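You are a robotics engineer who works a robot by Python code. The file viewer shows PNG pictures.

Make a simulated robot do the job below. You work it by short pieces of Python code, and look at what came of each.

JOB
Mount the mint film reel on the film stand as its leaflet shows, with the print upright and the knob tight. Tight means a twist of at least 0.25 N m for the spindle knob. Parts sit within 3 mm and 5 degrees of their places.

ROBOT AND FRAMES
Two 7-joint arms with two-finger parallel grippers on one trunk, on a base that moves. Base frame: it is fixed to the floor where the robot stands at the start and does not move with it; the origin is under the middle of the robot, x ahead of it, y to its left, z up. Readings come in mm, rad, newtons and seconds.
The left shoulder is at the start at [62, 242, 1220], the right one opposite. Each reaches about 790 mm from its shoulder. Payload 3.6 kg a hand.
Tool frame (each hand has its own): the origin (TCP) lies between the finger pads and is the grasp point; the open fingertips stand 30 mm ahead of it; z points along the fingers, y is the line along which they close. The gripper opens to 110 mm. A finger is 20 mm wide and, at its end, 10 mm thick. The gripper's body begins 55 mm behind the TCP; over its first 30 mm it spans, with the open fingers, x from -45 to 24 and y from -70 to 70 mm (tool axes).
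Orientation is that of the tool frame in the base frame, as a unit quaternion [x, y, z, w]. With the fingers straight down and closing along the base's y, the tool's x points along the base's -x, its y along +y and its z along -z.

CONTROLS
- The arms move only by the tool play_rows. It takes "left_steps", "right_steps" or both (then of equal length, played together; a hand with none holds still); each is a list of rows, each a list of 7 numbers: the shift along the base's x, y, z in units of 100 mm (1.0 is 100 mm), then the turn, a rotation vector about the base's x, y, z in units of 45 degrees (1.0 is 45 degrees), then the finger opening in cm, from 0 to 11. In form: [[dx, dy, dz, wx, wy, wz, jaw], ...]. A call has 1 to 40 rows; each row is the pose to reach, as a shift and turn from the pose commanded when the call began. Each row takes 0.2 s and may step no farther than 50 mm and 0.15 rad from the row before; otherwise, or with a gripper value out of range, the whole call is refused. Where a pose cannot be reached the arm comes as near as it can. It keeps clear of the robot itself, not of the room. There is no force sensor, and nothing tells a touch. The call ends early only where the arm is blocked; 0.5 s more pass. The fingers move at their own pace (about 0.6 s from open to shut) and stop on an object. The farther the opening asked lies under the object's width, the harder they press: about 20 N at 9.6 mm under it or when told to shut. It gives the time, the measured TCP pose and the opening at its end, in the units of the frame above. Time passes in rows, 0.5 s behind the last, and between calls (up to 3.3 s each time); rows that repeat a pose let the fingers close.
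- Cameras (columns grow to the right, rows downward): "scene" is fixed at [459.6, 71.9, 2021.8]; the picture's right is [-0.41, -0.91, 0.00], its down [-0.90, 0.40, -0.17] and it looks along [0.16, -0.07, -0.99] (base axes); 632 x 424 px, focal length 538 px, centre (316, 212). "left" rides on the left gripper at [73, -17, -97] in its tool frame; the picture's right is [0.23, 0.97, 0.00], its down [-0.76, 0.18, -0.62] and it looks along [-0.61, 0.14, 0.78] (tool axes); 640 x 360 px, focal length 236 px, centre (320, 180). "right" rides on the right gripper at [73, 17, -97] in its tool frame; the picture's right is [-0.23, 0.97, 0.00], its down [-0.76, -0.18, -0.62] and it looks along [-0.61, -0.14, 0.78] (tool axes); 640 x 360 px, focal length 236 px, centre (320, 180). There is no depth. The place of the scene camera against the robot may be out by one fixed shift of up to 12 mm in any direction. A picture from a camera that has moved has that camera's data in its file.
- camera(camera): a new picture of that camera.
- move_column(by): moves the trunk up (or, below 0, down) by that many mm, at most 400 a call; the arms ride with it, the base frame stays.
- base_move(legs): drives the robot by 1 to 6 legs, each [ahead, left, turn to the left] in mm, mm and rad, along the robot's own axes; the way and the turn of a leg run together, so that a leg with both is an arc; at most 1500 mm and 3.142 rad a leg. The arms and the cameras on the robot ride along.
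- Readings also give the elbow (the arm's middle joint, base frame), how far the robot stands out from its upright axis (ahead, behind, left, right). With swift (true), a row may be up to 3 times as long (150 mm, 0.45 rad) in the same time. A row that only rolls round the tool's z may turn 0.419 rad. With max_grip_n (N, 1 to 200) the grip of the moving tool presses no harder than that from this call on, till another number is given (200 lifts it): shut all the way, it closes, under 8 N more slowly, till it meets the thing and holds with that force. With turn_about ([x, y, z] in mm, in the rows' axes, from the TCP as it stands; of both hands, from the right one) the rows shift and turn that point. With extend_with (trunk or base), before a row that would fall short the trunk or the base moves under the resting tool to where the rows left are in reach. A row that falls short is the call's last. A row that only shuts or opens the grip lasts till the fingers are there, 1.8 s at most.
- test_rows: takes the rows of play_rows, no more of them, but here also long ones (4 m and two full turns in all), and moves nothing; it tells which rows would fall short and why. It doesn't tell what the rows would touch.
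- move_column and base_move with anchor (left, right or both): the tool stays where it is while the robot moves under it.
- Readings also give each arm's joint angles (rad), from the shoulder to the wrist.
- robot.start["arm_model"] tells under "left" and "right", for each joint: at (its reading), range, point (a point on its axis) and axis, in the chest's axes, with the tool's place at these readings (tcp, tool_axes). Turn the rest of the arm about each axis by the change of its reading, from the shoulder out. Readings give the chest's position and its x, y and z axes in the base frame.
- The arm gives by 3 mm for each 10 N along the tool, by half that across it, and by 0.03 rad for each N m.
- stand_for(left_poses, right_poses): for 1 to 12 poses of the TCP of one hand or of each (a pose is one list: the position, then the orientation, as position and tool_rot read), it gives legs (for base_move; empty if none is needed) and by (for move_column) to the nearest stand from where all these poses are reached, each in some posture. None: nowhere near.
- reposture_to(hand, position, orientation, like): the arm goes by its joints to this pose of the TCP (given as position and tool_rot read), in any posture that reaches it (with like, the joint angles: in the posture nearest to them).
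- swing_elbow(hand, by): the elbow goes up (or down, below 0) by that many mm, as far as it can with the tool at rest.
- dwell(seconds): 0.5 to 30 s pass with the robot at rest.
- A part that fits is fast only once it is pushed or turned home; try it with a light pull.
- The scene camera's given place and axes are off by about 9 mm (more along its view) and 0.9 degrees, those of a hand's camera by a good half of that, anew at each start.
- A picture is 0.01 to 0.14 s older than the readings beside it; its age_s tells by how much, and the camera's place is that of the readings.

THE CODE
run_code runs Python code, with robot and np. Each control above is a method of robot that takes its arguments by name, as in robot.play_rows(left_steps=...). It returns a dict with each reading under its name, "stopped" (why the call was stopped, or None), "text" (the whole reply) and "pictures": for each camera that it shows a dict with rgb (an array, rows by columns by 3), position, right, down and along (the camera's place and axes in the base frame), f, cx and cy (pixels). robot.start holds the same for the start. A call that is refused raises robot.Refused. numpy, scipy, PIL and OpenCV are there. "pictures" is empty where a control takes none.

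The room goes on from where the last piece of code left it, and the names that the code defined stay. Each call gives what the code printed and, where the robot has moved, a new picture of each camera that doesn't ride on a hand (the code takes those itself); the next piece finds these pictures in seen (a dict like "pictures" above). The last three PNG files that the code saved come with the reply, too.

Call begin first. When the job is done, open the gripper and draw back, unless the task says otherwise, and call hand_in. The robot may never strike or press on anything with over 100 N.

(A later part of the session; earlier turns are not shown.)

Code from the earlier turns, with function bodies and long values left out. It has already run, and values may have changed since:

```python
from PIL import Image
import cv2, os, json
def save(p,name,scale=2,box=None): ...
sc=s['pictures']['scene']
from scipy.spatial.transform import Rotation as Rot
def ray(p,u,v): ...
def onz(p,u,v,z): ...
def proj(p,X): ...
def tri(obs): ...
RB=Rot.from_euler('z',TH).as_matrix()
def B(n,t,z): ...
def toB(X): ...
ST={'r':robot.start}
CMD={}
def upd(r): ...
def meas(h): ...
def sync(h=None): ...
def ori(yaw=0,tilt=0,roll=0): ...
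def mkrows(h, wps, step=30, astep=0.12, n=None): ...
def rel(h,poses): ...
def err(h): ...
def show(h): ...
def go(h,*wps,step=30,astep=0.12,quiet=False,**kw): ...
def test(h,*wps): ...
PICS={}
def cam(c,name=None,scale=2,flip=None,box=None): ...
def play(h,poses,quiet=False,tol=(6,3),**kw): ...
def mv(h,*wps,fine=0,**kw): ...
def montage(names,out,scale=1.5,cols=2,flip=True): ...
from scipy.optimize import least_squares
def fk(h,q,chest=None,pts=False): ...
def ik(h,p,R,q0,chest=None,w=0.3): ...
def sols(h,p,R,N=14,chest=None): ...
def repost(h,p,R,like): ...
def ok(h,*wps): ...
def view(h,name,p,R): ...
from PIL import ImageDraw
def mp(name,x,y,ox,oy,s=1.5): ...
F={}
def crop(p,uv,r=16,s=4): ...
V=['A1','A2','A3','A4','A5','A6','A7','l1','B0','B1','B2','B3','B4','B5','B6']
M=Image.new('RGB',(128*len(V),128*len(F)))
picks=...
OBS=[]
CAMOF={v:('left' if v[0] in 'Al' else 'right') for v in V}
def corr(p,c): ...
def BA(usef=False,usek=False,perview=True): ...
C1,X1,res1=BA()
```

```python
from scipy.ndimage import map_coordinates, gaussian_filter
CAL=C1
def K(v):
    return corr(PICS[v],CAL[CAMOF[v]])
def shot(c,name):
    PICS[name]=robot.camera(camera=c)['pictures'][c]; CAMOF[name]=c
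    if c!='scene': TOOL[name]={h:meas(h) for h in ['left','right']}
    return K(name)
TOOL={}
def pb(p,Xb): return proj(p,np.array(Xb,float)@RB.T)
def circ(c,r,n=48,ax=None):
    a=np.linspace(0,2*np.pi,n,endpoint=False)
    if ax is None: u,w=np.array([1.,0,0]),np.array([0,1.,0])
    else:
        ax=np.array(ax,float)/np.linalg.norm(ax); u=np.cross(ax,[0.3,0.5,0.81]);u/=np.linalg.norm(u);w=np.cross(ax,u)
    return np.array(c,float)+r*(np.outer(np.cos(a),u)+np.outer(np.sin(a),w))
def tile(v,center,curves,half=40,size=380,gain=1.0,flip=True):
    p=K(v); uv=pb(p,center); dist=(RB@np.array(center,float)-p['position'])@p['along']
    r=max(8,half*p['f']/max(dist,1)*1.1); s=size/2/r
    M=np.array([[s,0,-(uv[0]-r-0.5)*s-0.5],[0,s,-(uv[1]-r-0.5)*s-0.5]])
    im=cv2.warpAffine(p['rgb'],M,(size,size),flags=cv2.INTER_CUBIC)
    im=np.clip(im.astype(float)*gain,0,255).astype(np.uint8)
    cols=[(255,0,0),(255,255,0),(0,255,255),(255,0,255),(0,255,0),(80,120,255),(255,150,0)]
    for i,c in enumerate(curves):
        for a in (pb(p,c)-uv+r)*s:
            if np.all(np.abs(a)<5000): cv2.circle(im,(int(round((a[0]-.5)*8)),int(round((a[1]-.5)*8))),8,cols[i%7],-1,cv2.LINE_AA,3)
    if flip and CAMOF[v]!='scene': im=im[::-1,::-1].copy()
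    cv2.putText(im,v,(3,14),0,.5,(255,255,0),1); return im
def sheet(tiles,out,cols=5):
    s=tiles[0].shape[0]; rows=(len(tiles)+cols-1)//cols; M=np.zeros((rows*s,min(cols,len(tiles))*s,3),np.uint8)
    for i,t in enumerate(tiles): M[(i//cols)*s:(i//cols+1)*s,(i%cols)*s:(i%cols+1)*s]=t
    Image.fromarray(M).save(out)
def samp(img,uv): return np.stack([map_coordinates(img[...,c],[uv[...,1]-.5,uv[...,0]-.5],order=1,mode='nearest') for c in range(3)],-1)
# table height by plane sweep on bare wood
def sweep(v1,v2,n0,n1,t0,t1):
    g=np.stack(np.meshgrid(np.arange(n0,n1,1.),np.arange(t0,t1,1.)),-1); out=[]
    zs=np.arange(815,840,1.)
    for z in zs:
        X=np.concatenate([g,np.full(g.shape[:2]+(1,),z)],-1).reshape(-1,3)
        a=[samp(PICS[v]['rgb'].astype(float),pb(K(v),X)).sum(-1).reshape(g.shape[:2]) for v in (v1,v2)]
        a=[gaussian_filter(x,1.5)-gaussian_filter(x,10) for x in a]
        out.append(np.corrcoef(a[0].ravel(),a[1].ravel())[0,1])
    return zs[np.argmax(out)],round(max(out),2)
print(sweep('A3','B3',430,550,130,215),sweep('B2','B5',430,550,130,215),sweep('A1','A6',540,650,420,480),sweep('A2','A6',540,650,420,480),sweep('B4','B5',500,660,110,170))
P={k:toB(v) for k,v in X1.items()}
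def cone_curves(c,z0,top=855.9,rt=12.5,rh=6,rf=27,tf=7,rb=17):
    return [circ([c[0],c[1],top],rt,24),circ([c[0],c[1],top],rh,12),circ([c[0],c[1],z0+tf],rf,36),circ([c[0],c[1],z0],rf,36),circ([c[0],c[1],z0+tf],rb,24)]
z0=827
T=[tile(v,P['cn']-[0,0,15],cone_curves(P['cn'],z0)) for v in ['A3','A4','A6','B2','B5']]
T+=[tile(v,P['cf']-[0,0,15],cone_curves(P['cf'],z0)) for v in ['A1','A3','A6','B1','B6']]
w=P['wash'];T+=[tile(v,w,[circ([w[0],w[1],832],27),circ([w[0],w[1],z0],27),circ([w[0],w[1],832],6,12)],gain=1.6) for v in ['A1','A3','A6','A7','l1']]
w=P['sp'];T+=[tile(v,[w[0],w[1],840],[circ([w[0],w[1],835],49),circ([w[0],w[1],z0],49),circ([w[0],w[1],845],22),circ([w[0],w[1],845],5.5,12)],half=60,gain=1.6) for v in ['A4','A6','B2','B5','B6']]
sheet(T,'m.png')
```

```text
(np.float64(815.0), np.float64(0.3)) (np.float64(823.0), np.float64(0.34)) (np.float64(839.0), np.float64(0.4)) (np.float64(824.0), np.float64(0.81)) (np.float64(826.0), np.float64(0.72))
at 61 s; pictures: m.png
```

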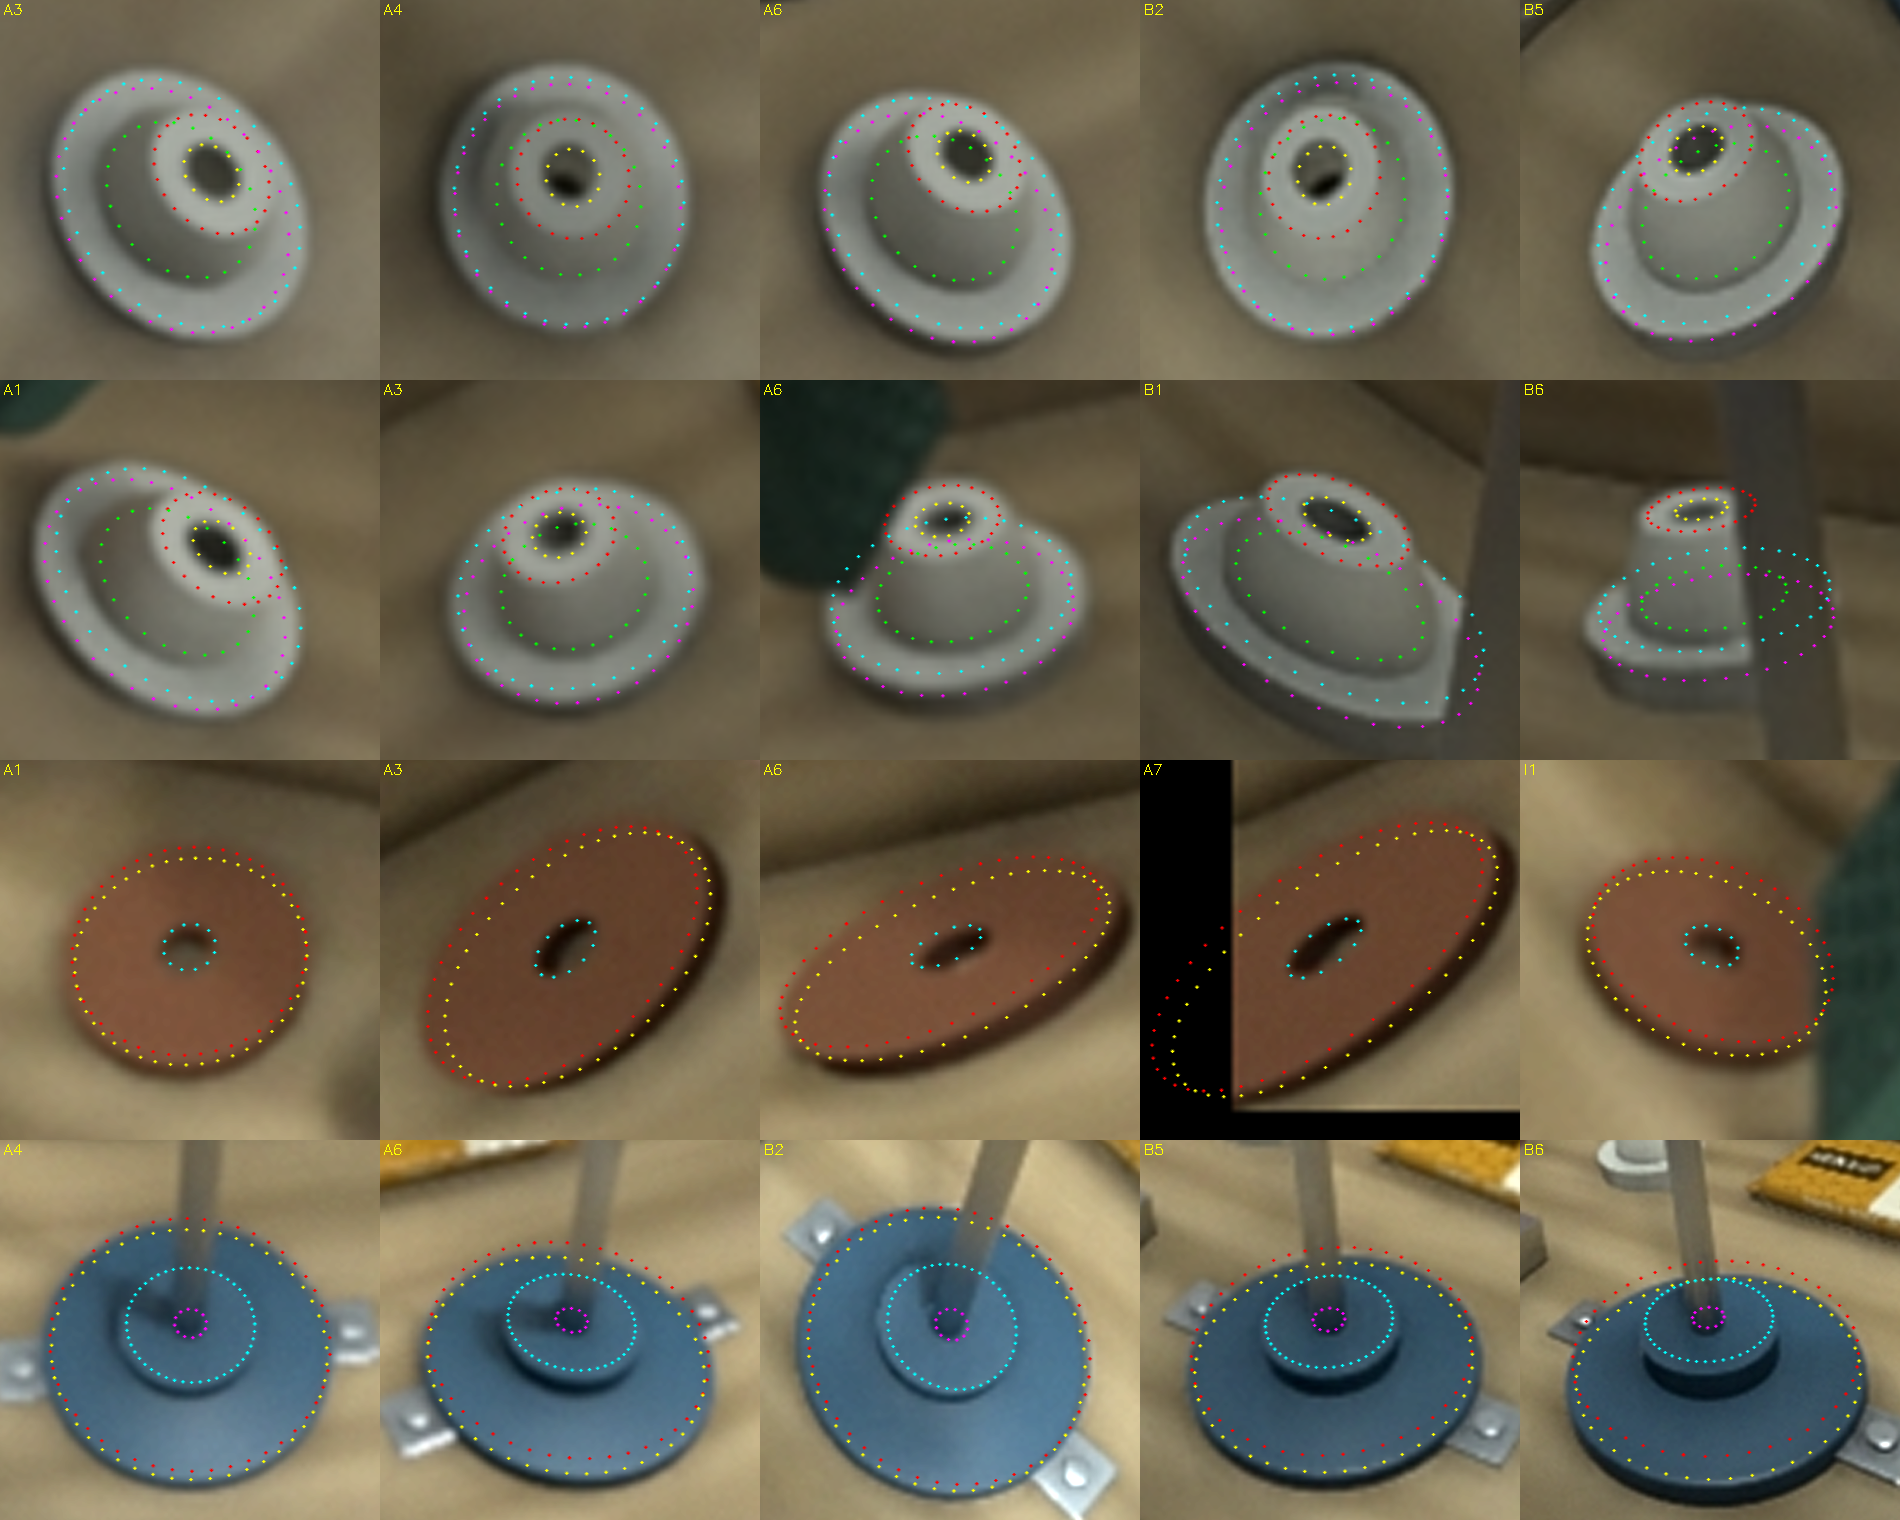

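```python
def edge_pts(v,c,r,score,rng=2.5,arc=None,n=40,ax=None,thr=4):
    # score: function(rgb)-> scalar that is higher inside the circle
    p=K(v); X=circ(c,r,n,ax); a=pb(p,X); b=pb(p,circ(c,r+0.5,n,ax))
    tg=np.roll(a,-1,0)-np.roll(a,1,0); nr=np.stack([tg[:,1],-tg[:,0]],1); nr/=np.linalg.norm(nr,axis=1)[:,None]; nr*=np.sign(((b-a)*nr).sum(1))[:,None]
    if '_g' not in PICS[v]: PICS[v]['_g']=gaussian_filter(PICS[v]['rgb'].astype(float),(0.6,0.6,0))
    ss=np.arange(-rng,rng+.01,.1); out=[]
    tocam=toB(p['position'])-np.array(c,float)
    if ax is None: tocam[2]=0
    else: A=np.array(ax,float)/np.linalg.norm(ax); tocam-=A*(A@tocam)
    tocam/=np.linalg.norm(tocam)
    for i in range(n):
        d=(X[i]-c)@tocam/r
        if arc=='near' and d<0.3: continue
        if arc=='far' and d>-0.1: continue
        if not(3<a[i,0]<p['cx']*2-3 and 3<a[i,1]<p['cy']*2-3): continue
        f=lambda s:score(samp(PICS[v]['_g'],a[i]+np.outer(s,nr[i])))
        g=f(ss-.6)-f(ss+.6); j=np.argmax(g)
        if 0<j<len(ss)-1 and g[j]>thr: out.append((v,i,a[i]+ss[j]*nr[i],nr[i]))
    return out
def fitcirc(views,c,r,score,arc=None,fix={},rng=2.5,thr=4,ax=None,n=40,label=''):
    x=np.r_[c,r].astype(float)
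    for k,val in fix.items(): x[k]=val
    free=[i for i in range(4) if i not in fix]
    for it in range(3):
        E=sum([edge_pts(v,x[:3],x[3],score,rng if it==0 else min(rng,1.6),arc,n,ax,thr) for v in views],[]); PK={v:K(v) for v in views}
        def f(y):
            z=x.copy(); z[free]=y; X=circ(z[:3],z[3],n,ax); A={v:pb(PK[v],X) for v in views}
            return np.array([(A[v][i]-e)@nr for v,i,e,nr in E])
        s=least_squares(f,x[free],loss='cauchy',f_scale=.4); x[free]=s.x
    print(label,x.round(1),'n',len(E),'med',np.median(np.abs(s.fun)).round(2)); return x
lum=lambda c:c.mean(-1); dark=lambda c:-c.mean(-1); blue=lambda c:c[...,2]-c[...,0]; red=lambda c:c[...,0]-1.25*c[...,1]; green=lambda c:c[...,1]-c[...,0]
vc=['A3','A4','A6','A7','B2','B3','B4','B5']
fitcirc(vc,[492,265.4,831.5],30,lum,label='cn flange top')
fitcirc(vc,[492,265.4,856],13,lum,label='cn top',rng=1.5)
fitcirc(['A3','A6','A7','B4','B5','B6'],[492,265.4,856],6,dark,label='cn hole',rng=1.5)
vf=['A1','A2','A3','A4','A7','B1','B2','B3','B4']
fitcirc(vf,[735,368,831.5],30,lum,label='cf flange top')
fitcirc(vf,[735,368,856],13,lum,label='cf top',rng=1.5)
fitcirc(['A3','A6','A7','B1','B5','B6'],[735,368,822],30,blue,arc='near',fix={0:735,1:368,3:30},label='cf bottom',thr=2)
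fitcirc(['A1','A3','A4','A6','A7','l1'],[754,634,829],29,red,arc='far',label='wash top',thr=2)
fitcirc(['A1','A3','A4','A6','A7','l1'],[754,634,822],29,dark,arc='near',fix={0:754,1:634,3:29},label='wash bot',thr=2)
vs=['A2','A3','A4','A6','A7','B0','B2','B3','B4','B5','B6']
fitcirc(vs,[611,251,830],51,blue,arc='far',label='base top')
fitcirc(['A6','B5','B6','B3','A4'],[611,251,822],51,blue,arc='near',fix={0:611.5,1:251,3:51},label='base bot')
fitcirc(['A6','B5','B6','B3','A4','A7','B4'],[611,251,842],24,lum,arc='near',label='hub top',thr=2)
fitcirc(['A1','A2','l1','B0','B1'],[564.7,723.7,990.7],37,green,arc='far',label='mint top',rng=4)
fitcirc(['A1','A2','l1','B0','B1'],[564.7,723.7,990.7],17,dark,label='mint hole',rng=4)
fitcirc(['A2','A5','A7','B0','B1','B2','B4'],[611.8,251.3,1062],5,blue,arc='far',label='sp top',rng=2,thr=2)
```

```text
cn flange top [492.5 265.5 832.6  29.1] n 313 med 0.39
cn top [492.5 265.6 856.3  13. ] n 293 med 0.39
cn hole [492.2 265.2 856.3   5.8] n 232 med 0.31
cf flange top [735.1 368.5 832.2  29.3] n 324 med 0.3
cf top [735.5 368.6 856.   13.2] n 350 med 0.31
cf bottom [735. 368. 822.  30.] n 82 med 0.55
wash top [756.7 635.6 828.6  28.9] n 93 med 0.39
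wash bot [754.  634.  823.8  29. ] n 90 med 0.28
base top [611.5 251.6 827.3  52. ] n 188 med 0.21
base bot [611.5 251.  823.3  51. ] n 69 med 0.4
hub top [612.  251.5 840.6  22.8] n 112 med 0.21
mint top [564.9 722.8 991.8  42.1] n 79 med 0.21
mint hole [565.  723.3 991.1  19.7] n 189 med 0.21
sp top [ 611.7  251.  1062.6    5. ] n 107 med 0.31
at 61 s; pictures: none, as the robot has not moved
```

```python
print(ok('left',([500,400,1130],ori(0,45))))
print(ok('right',([470,150,1130],ori(80,45)),([450,240,1190],ori(80,50))))
mv('right',([470,150,1130],ori(80,45)),([450,240,1190],ori(80,50)))
mv('left',([510,400,1130],ori(0,45)))
p=shot('right','G1')
def toolpts(h,pts,pose=None):
    a,A=pose or meas(h); return np.array([toB(a+A.apply(x)) for x in np.array(pts,float)])
def seg(a,b,n=12): return np.linspace(np.array(a,float),np.array(b,float),n)
def poly(ps,n=8): return np.concatenate([seg(ps[i],ps[(i+1)%len(ps)],n) for i in range(len(ps))])
cur=[toolpts('left',poly([[-10,-55,30],[10,-55,30],[10,-55,-55],[-10,-55,-55]])),toolpts('left',poly([[-45,0,-55],[24,0,-55],[24,0,-85],[-45,0,-85]])),toolpts('left',[[73,-17,-97]])]
sheet([tile('G1',toolpts('left',[[10,0,-50]])[0],cur,half=150,size=1100,gain=1.5)],'m.png')
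```

```text
left hand would fall short: row 3, 4 (row 3: joint 4 at its end (1 is at the shoulder); short by 6.0 mm and 0.052 rad; the last pose is in reach with the trunk moved by 150.0 mm; with extend_with the robot looks for a place from which the rows are in reach)
False
True
right pos [ 452.9  239.  1188.2] err [ 2.9 -1.  -1.8] [-0.04 -0.2   0.15] grip 110.1 q [1.827, 0.374, -1.401, 2.149, 1.686, -1.042, 0.803] elb [ 466. -189. 1274.]
STOPPED None
clock: 65.1
left_position: [645.9, 103.9, 1131.7]
left_tool_rot: [0.253, 0.925, -0.077, 0.273]
left_grip_width: 110.1
left_joint angles: [2.108, 1.33, -1.719, 2.512, 1.834, -1.714, 1.733]
left_elbow: [573.0, 445.7, 1264.4]
left hand out of reach, approached as far as the arm can: row 6 (row 6: joint 4 at its end (1 is at the shoulder); short by 11.0 mm and 0.105 rad)
right_position: [511.3, -28.6, 1187.9]
right_tool_rot: [-0.377, 0.824, 0.174, 0.385]
right_grip_width: 110.1
right_joint angles: [1.826, 0.374, -1.401, 2.149, 1.684, -1.042, 0.803]
right_elbow: [301.4, -402.3, 1274.0]
left joints allow a turn about the tool's z of: [4.712, -1.222]
trunk travel left (down, up): [-340.0, 423.0]
robot x, y, heading: [162.5, 66.3, -0.534]
stands out: [422.0, 324.0, 600.0, 390.0]
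chest position: [197.9, 43.7, 1227.7]
chest axes: [[0.8514, -0.512, -0.1139], [0.5153, 0.857, -0.0002], [0.0977, -0.0585, 0.9935]]
left pos [ 499.6  422.3 1131.7] err [-10.4  22.3   1.7] [-0.29 12.04  0.38] grip 110.1 q [2.108, 1.33, -1.719, 2.512, 1.834, -1.714, 1.733] elb [ 261.  677. 1264.]
Traceback (most recent call last):
  File "code19", line 5, in <module>
    mv('left',([510,400,1130],ori(0,45)))
    ~~^^^^^^^^^^^^^^^^^^^^^^^^^^^^^^^^^^^
  File "code10", line 3, in mv
    sync(h); r=go(h,*wps,quiet=True,tol=(9,3),**kw)
               ~~^^^^^^^^^^^^^^^^^^^^^^^^^^^^^^^^^^
  File "code6", line 39, in go
    return play(h,mkrows(h,wps,step,astep),quiet=quiet,**kw)
  File "code9", line 13, in play
    print('STOPPED',r['stopped']); print(r['text']); show(h); sync(h); raise RuntimeError('stopped')
                                                                       ^^^^^^^^^^^^^^^^^^^^^^^^^^^^^
RuntimeError: stopped
at 65 s; pictures: scene
```

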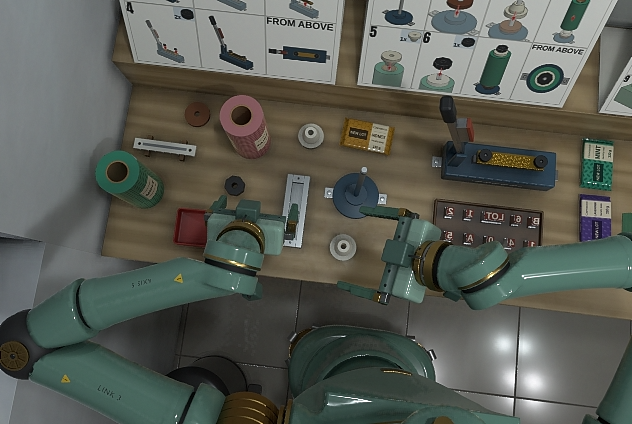

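```python
def mv(h,*wps,fine=0,check=True,**kw):
    if check and not ok(h,*wps): raise RuntimeError('not in reach')
    sync(h); r=go(h,*wps,quiet=True,tol=(9,3),**kw)
    tp,tR=CMD[h][0].copy(),CMD[h][1]
    for i in range(fine):
        e=err(h)
        if np.linalg.norm(e[0])<0.5 and np.linalg.norm(e[1])<0.3: break
        sync(h); r=go(h,(toB(tp),tR),quiet=True)
    show(h); return r
upd(robot.dwell(seconds=0.5))
p=shot('right','G1')
def toolpts(h,pts,pose=None):
    a,A=pose or meas(h); return np.array([toB(a+A.apply(x)) for x in np.array(pts,float)])
def seg(a,b,n=12): return np.linspace(np.array(a,float),np.array(b,float),n)
def poly(ps,n=8): return np.concatenate([seg(ps[i],ps[(i+1)%len(ps)],n) for i in range(len(ps))])
cur=[toolpts('left',poly([[-10,-55,30],[10,-55,30],[10,-55,-55],[-10,-55,-55]])),toolpts('left',poly([[-45,0,-55],[24,0,-55],[24,0,-85],[-45,0,-85]])),toolpts('left',[[73,-17,-97]])]
sheet([tile('G1',toolpts('left',[[10,0,-50]])[0],cur,half=150,size=1100,gain=1.5)],'m.png')
```

```text
at 66 s; pictures: scene, m.png
```

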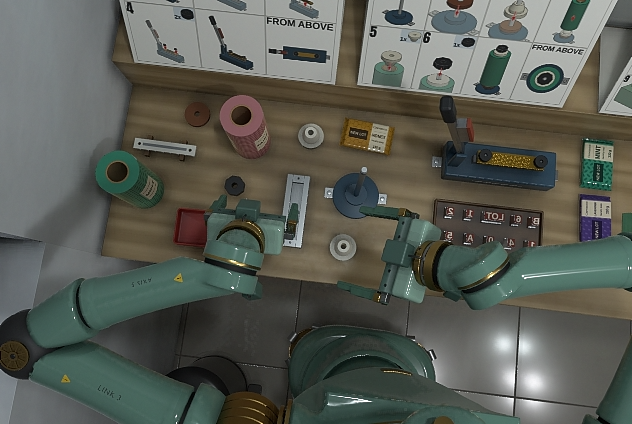

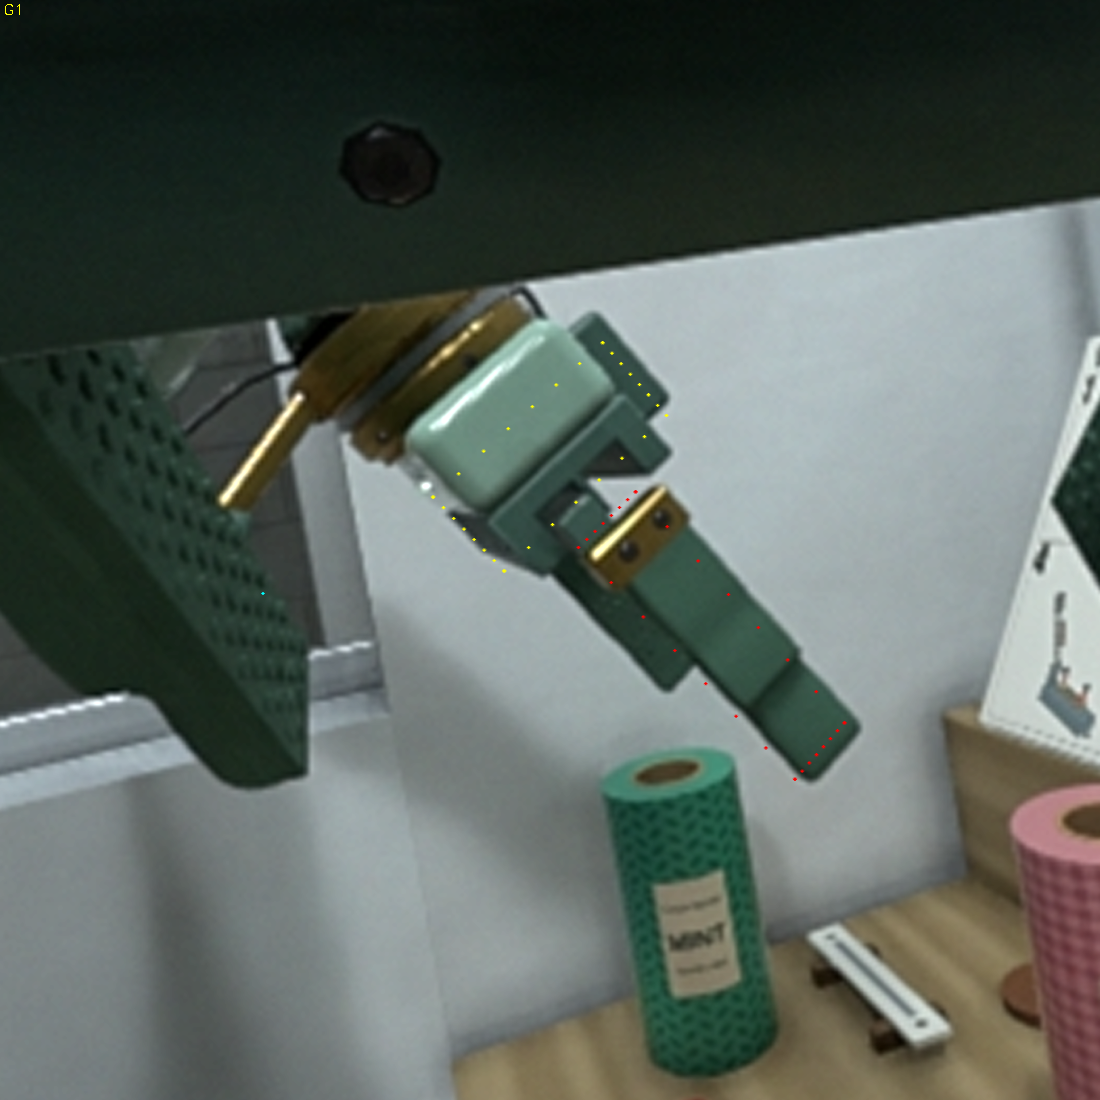

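```python
mv('left',([610,410,1140],ori(0,43),7.5))
upd(robot.dwell(seconds=0.5))
p=shot('right','G2')
c0=toolpts('left',[[73,-17,-97]])[0]; tip=toolpts('left',[[10,0,30]])[0]
print('cam',c0,'tip',tip)
cur=[toolpts('left',poly([[-10,-37,30],[10,-37,30],[10,-37,-55],[-10,-37,-55]])),toolpts('left',poly([[-45,0,-55],[24,0,-55],[24,0,-85],[-45,0,-85]])),c0[None],seg([tip[0],c0[1],tip[2]],[tip[0]-180,c0[1],tip[2]],19),seg([tip[0],c0[1],tip[2]+20],[tip[0]-180,c0[1],tip[2]+20],19)]
sheet([tile('G2',toolpts('left',[[30,0,-60]])[0],cur,half=150,size=1100,gain=1.5)],'m.png')
```

```text
left pos [ 610.4  409.7 1142.2] err [ 0.4 -0.3  2.2] [ 0.48 -0.09  0.2 ] grip 75.0 q [1.969, 1.117, -1.71, 2.213, 1.491, -1.51, 1.63] elb [ 323.  648. 1269.]
cam [ 491.151  391.919 1162.814] tip [ 623.862  409.791 1113.262]
at 67 s; pictures: scene, m.png
```

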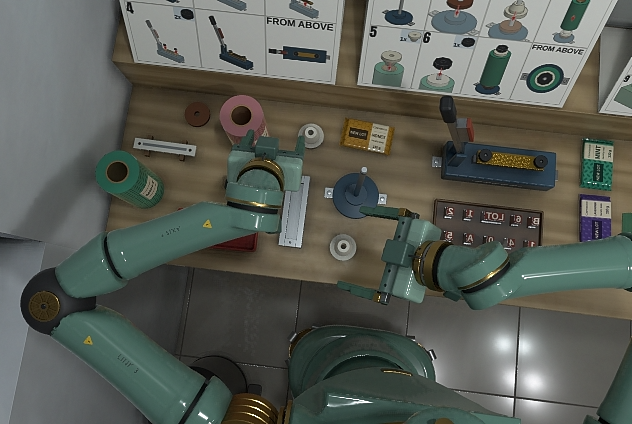

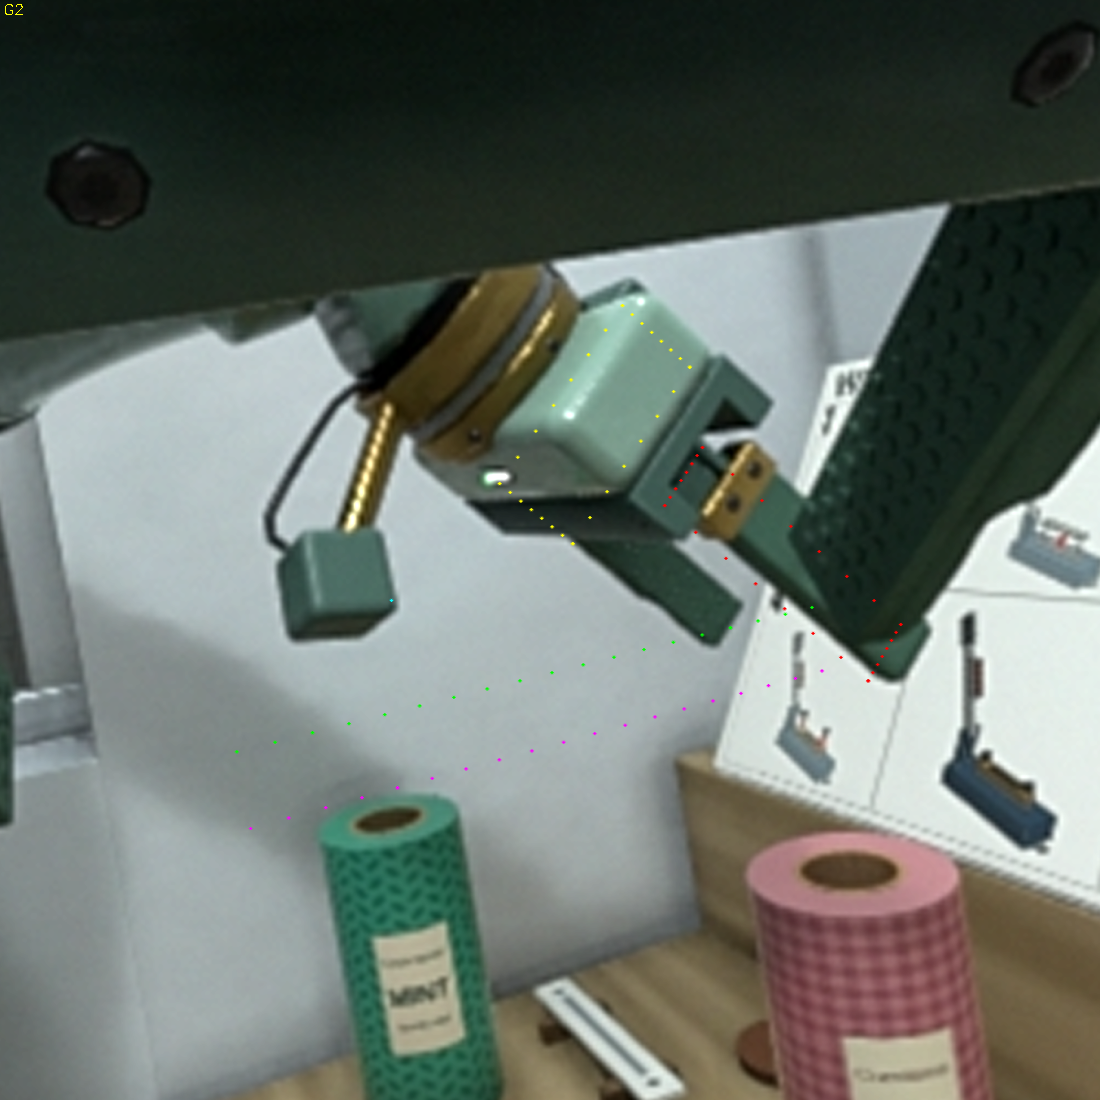

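```python
def tcp_for(pt,R,off): return np.array(pt,float)-toB(R.apply(off))
RW=ori(5,43); COR=[10,0,30]
q,e=ik('left',tcp_for([755,635,824],RW,COR),RW,ST['r']['left_joint angles']); print(q,e); print(fk('left',q,None,True).round())
print(ok('left',(tcp_for([755,635,1080],RW,COR),RW),(tcp_for([755,635,824],RW,COR),RW)))
mv('right',([470,220,1150],ori(70,35)))
mv('left',(tcp_for([755,635,1080],RW,COR),RW))
mv('left',(tcp_for([755,635,940],RW,COR),RW),step=20,fine=1)
upd(robot.dwell(seconds=0.5))
shot('left','W1'); shot('right','W1r'); montage(['W1','W1r'],'m.png')
```

```text
[ 1.306  0.891 -1.797  0.951  1.412 -0.327  0.526] 0.003713748089521935
[[ 166.  314. 1228.]
 [ 165.  382. 1228.]
 [ 220.  455. 1206.]
 [ 366.  607. 1142.]
 [ 447.  632. 1096.]
 [ 613.  623.  992.]
 [ 650.  626.  951.]
 [ 742.  634.  853.]]
True
right pos [ 469.3  221.8 1153.5] err [-0.7  1.8  3.5] [ 0.23  0.24 -0.37] grip 110.1 q [1.948, 0.309, -1.541, 2.082, 1.82, -1.211, 0.997] elb [ 461. -168. 1310.]
left pos [ 741.   630.  1105.5] err [-0.9 -3.9 -3.3] [-0.33 -0.12 -0.16] grip 75.0 q [1.766, 1.129, -1.648, 1.342, 1.616, -1.012, 0.663] elb [ 323.  653. 1243.]
left pos [741.1 635.3 969.2] err [-0.9  1.4  0.4] [ 0.19 -0.06 -0.2 ] grip 75.0 q [1.518, 1.073, -1.731, 1.246, 1.408, -0.639, 0.656] elb [ 336.  644. 1197.]
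at 74 s; pictures: scene, m.png
```

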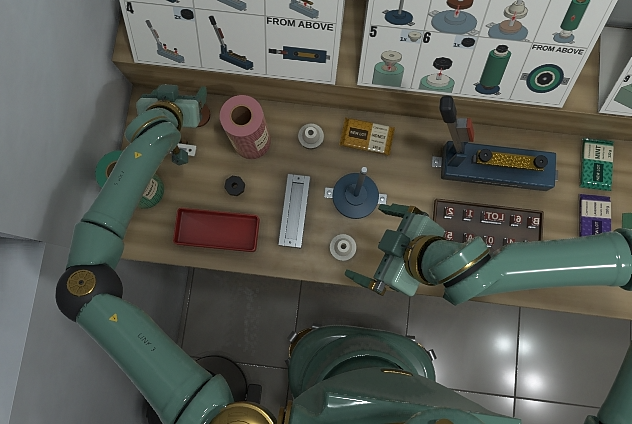

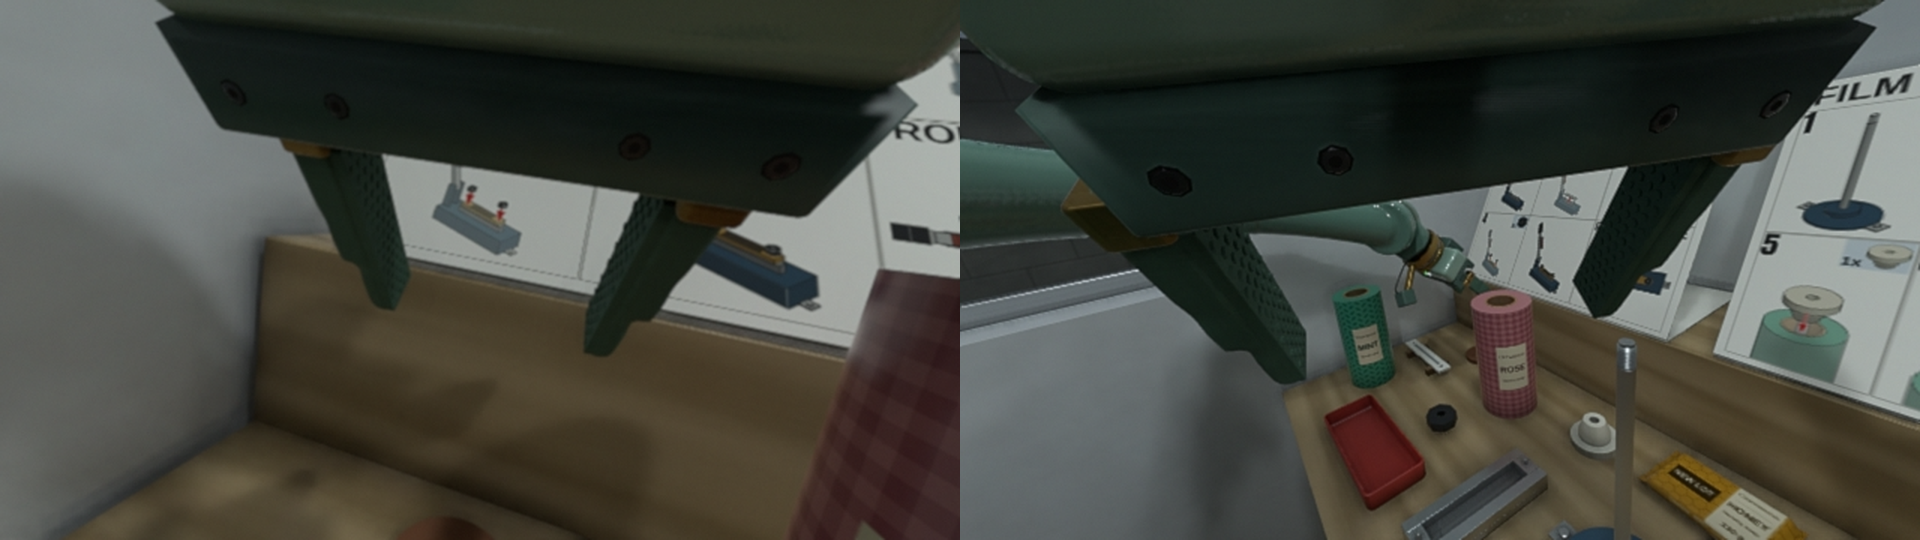

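```python
RW=ori(7,43)
mv('left',(tcp_for([755,635,875],RW,COR),RW),step=12)
upd(robot.dwell(seconds=0.5))
shot('left','W2'); shot('right','W2r'); shot('scene','W2s')
print(fk('left',ST['r']['left_joint angles'],None,True).round())
x=fitcirc(['W2','A1','A3','A6','A7'],[755,635,828.6],29,red,arc='far',label='wash top',thr=2)
w=x
T=[tile('W2',[755,635,840],[circ([755,635,828.6],29),circ([755,635,822.5],29),circ([755,635,828.6],6,12),toolpts('left',[[10,37.5,30],[10,-37.5,30],[-10,37.5,30],[-10,-37.5,30]])],half=70,size=640,gain=1.6),tile('W2r',[620,650,990],[],half=200,size=640,gain=1.3),tile('W2s',[620,620,1000],[],half=160,size=640)]
sheet(T,'m.png')
```

```text
left pos [740.1 634.1 905.7] err [-1.8  0.7  1.9] [-0.3   0.15  0.43] grip 75.0 q [1.382, 0.995, -1.73, 1.138, 1.276, -0.51, 0.749] elb [ 351.  625. 1169.]
[[ 165.  314. 1230.]
 [ 165.  382. 1230.]
 [ 213.  460. 1215.]
 [ 348.  628. 1168.]
 [ 436.  644. 1129.]
 [ 611.  618. 1046.]
 [ 648.  622. 1006.]
 [ 739.  634.  906.]]
wash top [755.6 634.7 828.6  29.3] n 82 med 0.37
at 77 s; pictures: scene, m.png
```

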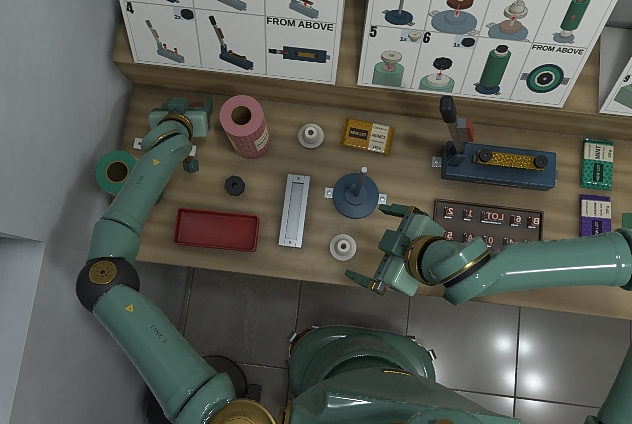

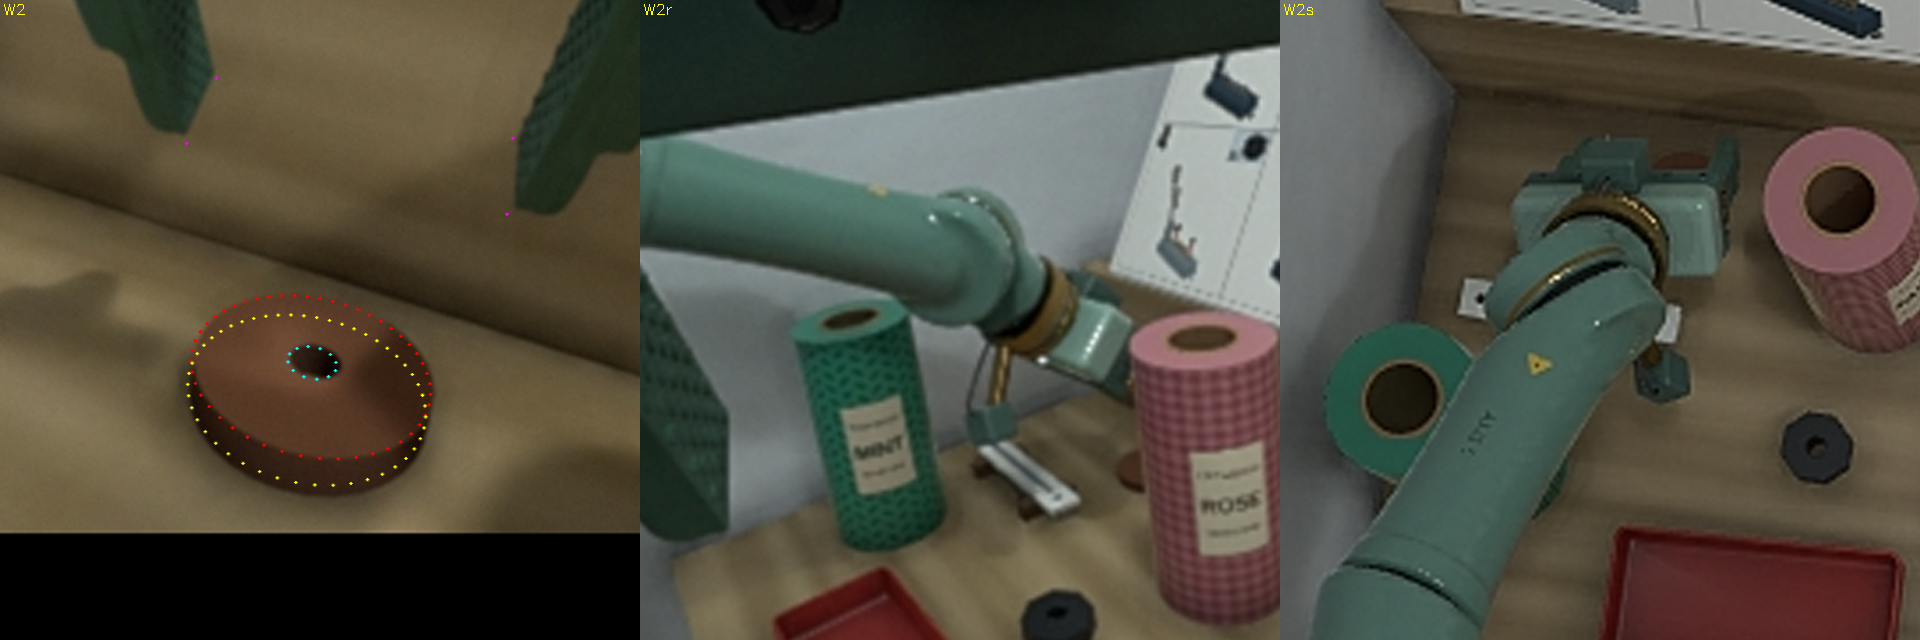

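```python
WP=np.array([755.6,634.3])
mv('left',(tcp_for([*WP,838],RW,COR),RW),step=8,fine=2)
upd(robot.dwell(seconds=0.5))
shot('left','W3'); shot('right','W3r'); shot('scene','W3s')
print(toolpts('left',[COR]))
def wcur(c,z=828.6): return [circ([*c,z],29),circ([*c,z-8],29),circ([*c,z],6,12)]
def tips(h,pose=None):
    g=ST['r'][h+'_grip_width']/2
    return toolpts(h,[[10,g,30],[10,-g,30],[-10,g,30],[-10,-g,30]],pose)
T=[tile('W3',[755,635,835],wcur(WP)+[tips('left')],half=55,size=640,gain=1.6),tile('W3r',[620,650,960],[],half=200,size=640,gain=1.3),tile('W3s',[620,620,1000],[],half=160,size=640)]
sheet(T,'m.png')
```

```text
left pos [743.7 634.3 864.8] err [ 1.2  1.6 -2. ] [-0.06  0.19  0.13] grip 75.0 q [1.299, 0.913, -1.728, 1.0, 1.276, -0.408, 0.689] elb [ 359.  608. 1144.]
[[756.631 635.857 835.892]]
at 80 s; pictures: scene, m.png
```

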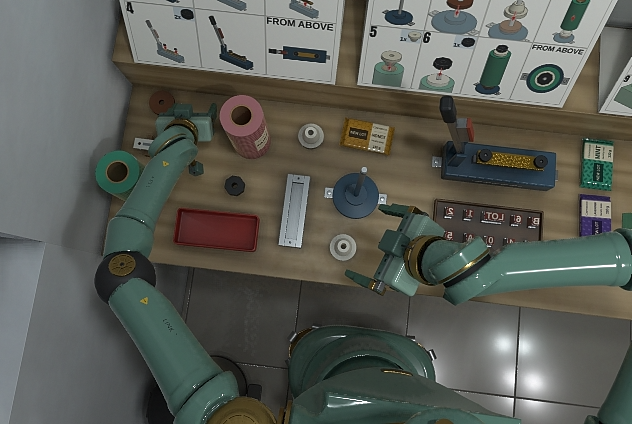

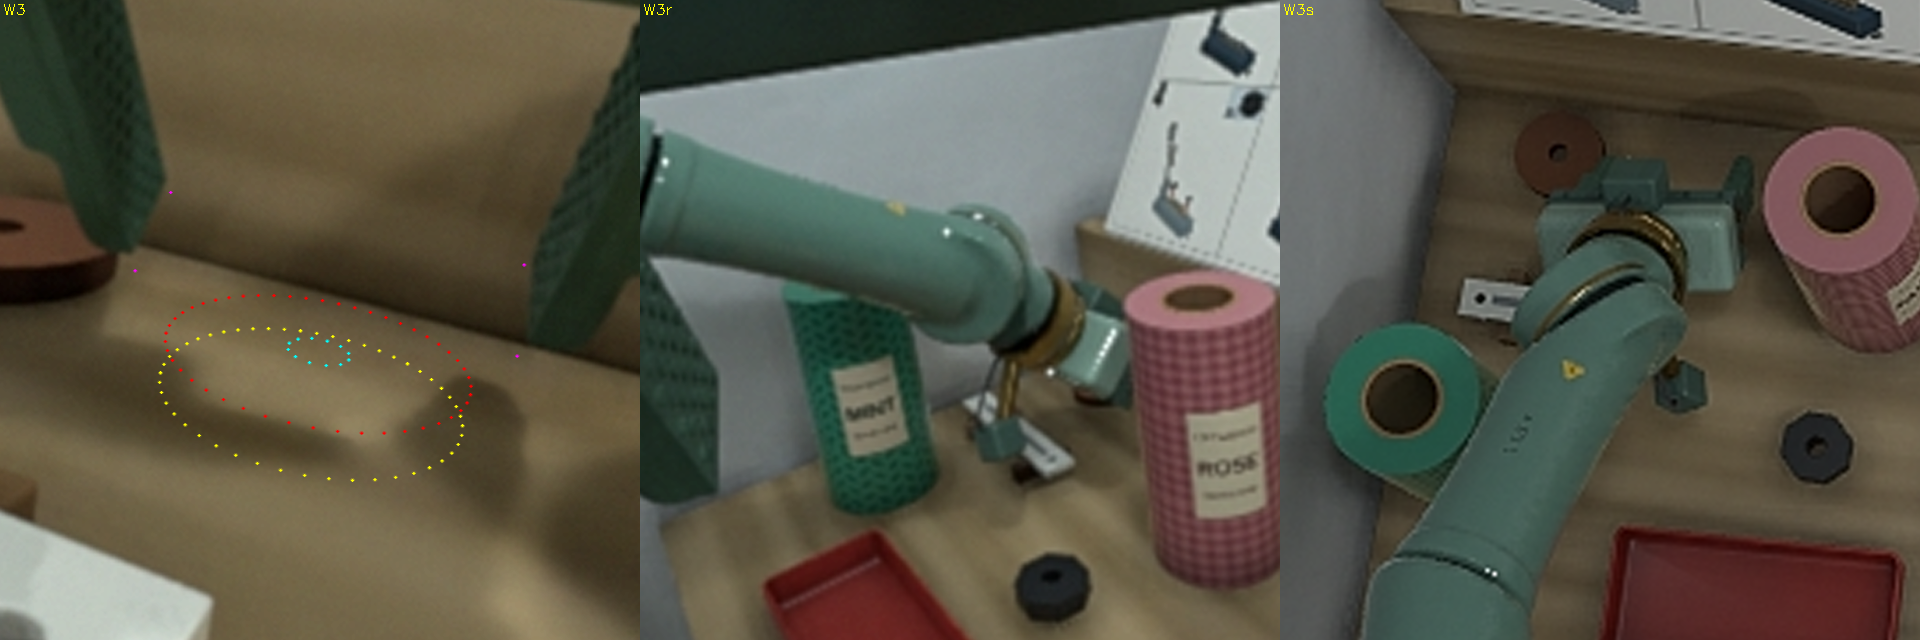

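```python
def onzb(v,u,w,z): return toB(onz(K(v),u,w,z))
print(onzb('W3s',162,103,828.6))
mv('left',(tcp_for([*WP,900],RW,COR),RW),step=12)
upd(robot.dwell(seconds=1.0))
shot('left','W4'); shot('scene','W4s')
c=onzb('W3s',162,103,828.6)
T=[tile('W4',c,wcur(c[:2]),half=90,size=640,gain=1.6),tile('W4s',[700,680,830],wcur(c[:2]),half=160,size=640),tile('S',[700,680,830],[],half=160,size=640)]
sheet(T,'m.png')
montage(['W4'],'m2.png',2.5,1)
```

```text
[770.087 719.222 828.6  ]
left pos [740.1 630.1 930.9] err [-2.4 -2.6  2.1] [-0.26  0.12  0.05] grip 75.0 q [1.431, 1.026, -1.724, 1.192, 1.302, -0.569, 0.749] elb [ 345.  636. 1177.]
at 83 s; pictures: scene, m.png, m2.png
```

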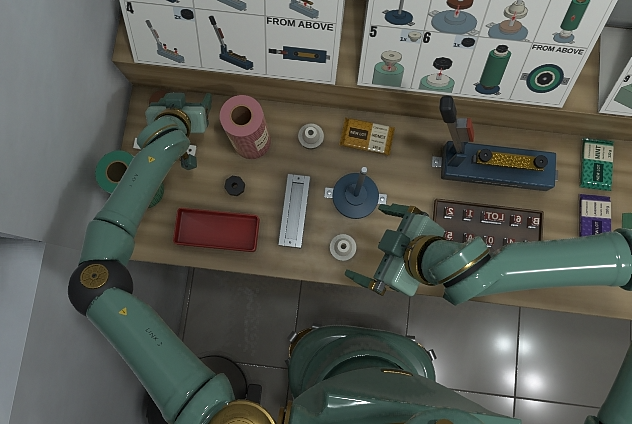

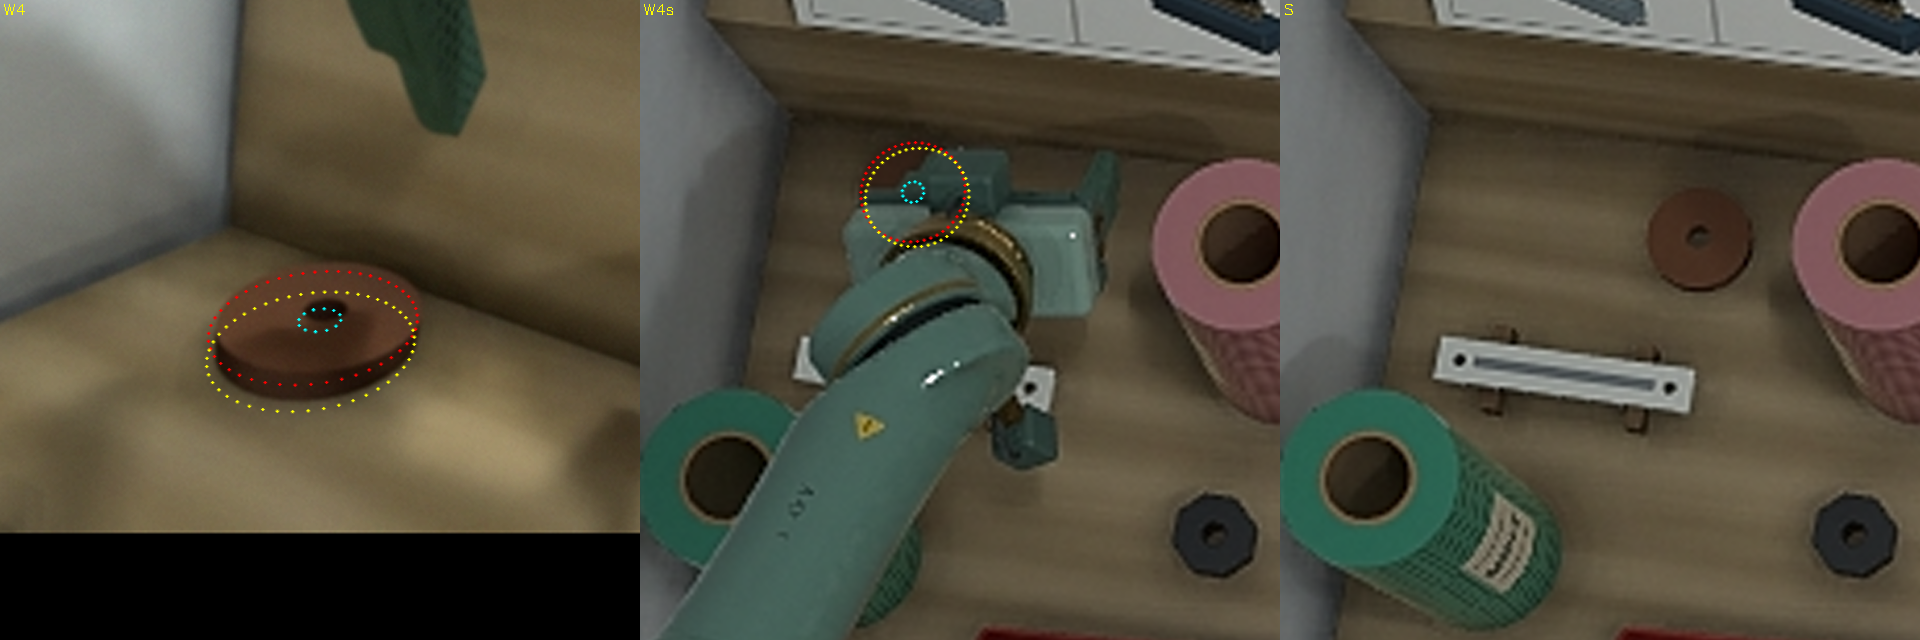

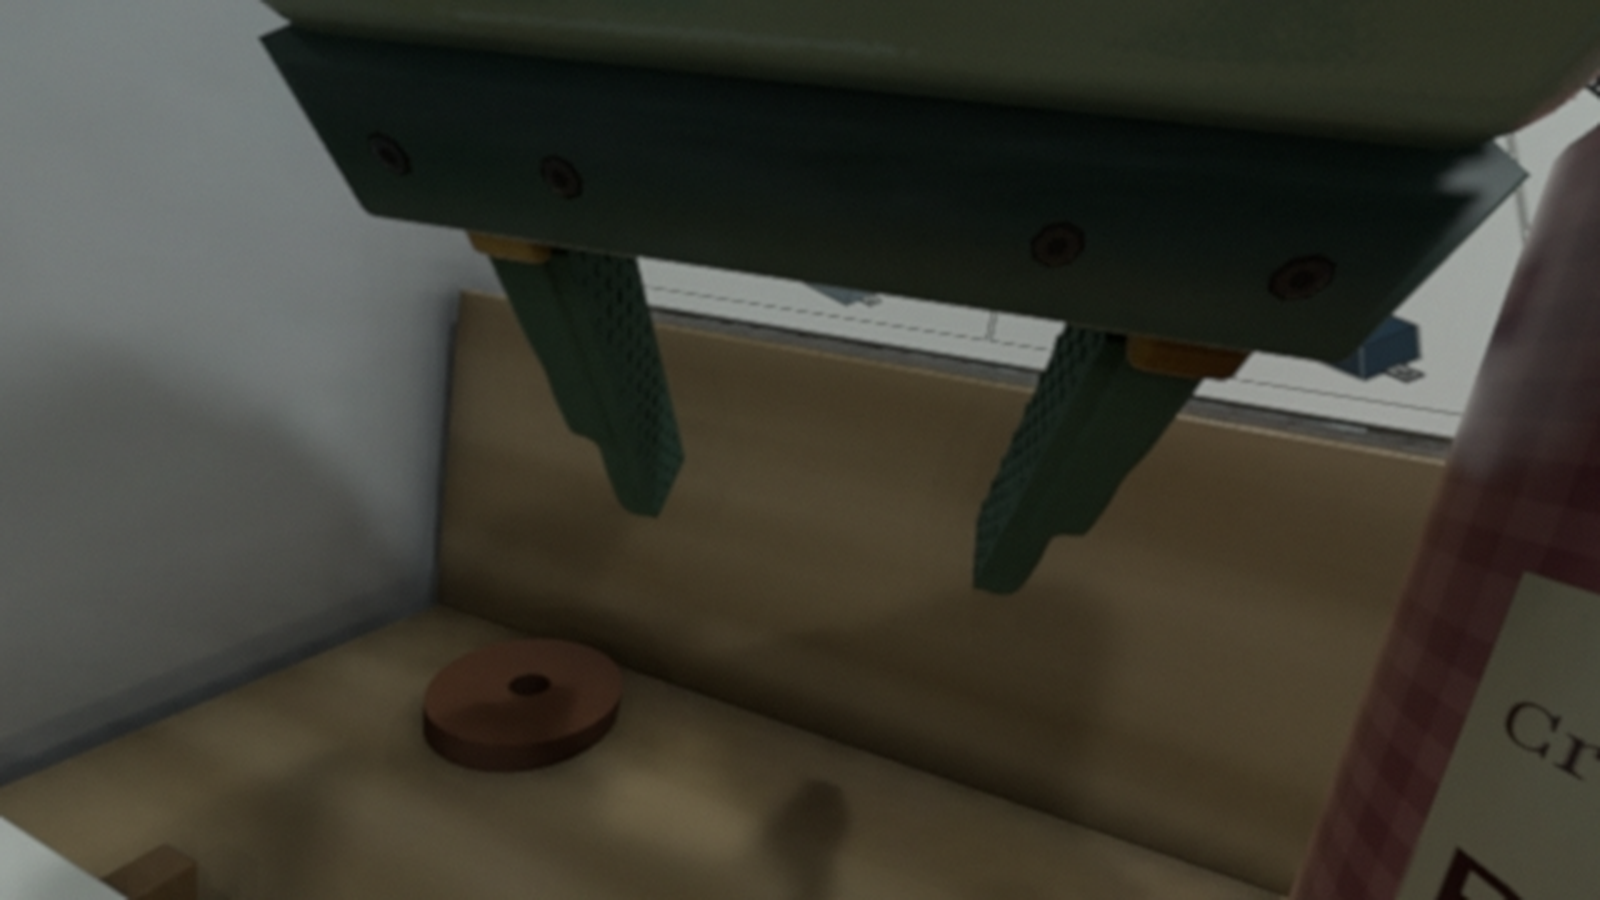

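```python
mv('left',(tcp_for([750,635,1060],RW,COR),RW),step=20)
view('left','W5',[660,600,1090],ori(25,15)); CAMOF['W5']='left'
shot('scene','W5s')
x=fitcirc(['W4','W5','W3'],[775,721,828.6],29,red,arc='far',label='wash top',thr=2,rng=4,fix={3:29.2})
x=fitcirc(['W4','W5'],[775,721,828.6],6,dark,label='wash hole',thr=2,rng=3)
print('corner',onzb('W4',640-436/2.5,360-605/2.5,821.5),'step',onzb('W4',640-1270/2.5,360-888/2.5,821.5),onzb('W4',640-800/2.5,360-730/2.5,821.5),'wall',onzb('W4',640-10/2.5,360-785/2.5,821.5))
view('right','BODY',[380,-30,1120],ori(100,0)); CAMOF['BODY']='right'
montage(['W5','BODY'],'m.png')
```

```text
left pos [ 739.3  632.8 1088.1] err [ 2.3 -0.6 -0.7] [-0.25  0.08  0.03] grip 75.0 q [1.724, 1.134, -1.646, 1.354, 1.553, -0.984, 0.724] elb [ 322.  653. 1236.]
left pos [ 658.5  602.2 1088. ] err [-1.5  2.2 -2. ] [ 0.41 -0.53 -0.05] grip 75.0 q [1.88, 1.093, -1.723, 1.428, 1.981, -1.698, 1.292] elb [ 331.  646. 1260.]
wash top [770.8 719.5 830.8  29.2] n 43 med 0.3
wash hole [772.2 719.3 830.9   5.9] n 75 med 0.21
corner [808.283 797.67  821.5  ] step [813.502 491.8   821.5  ] [810.242 636.295 821.5  ] wall [693.032 795.452 821.5  ]
right pos [ 382.5  -30.  1119.4] err [ 2.5 -0.  -0.6] [ 0.26  0.01 -0.03] grip 110.1 q [2.138, 0.857, -1.681, 2.51, 2.492, -1.773, 0.424] elb [ 371. -319. 1327.]
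at 89 s; pictures: scene, m.png
```

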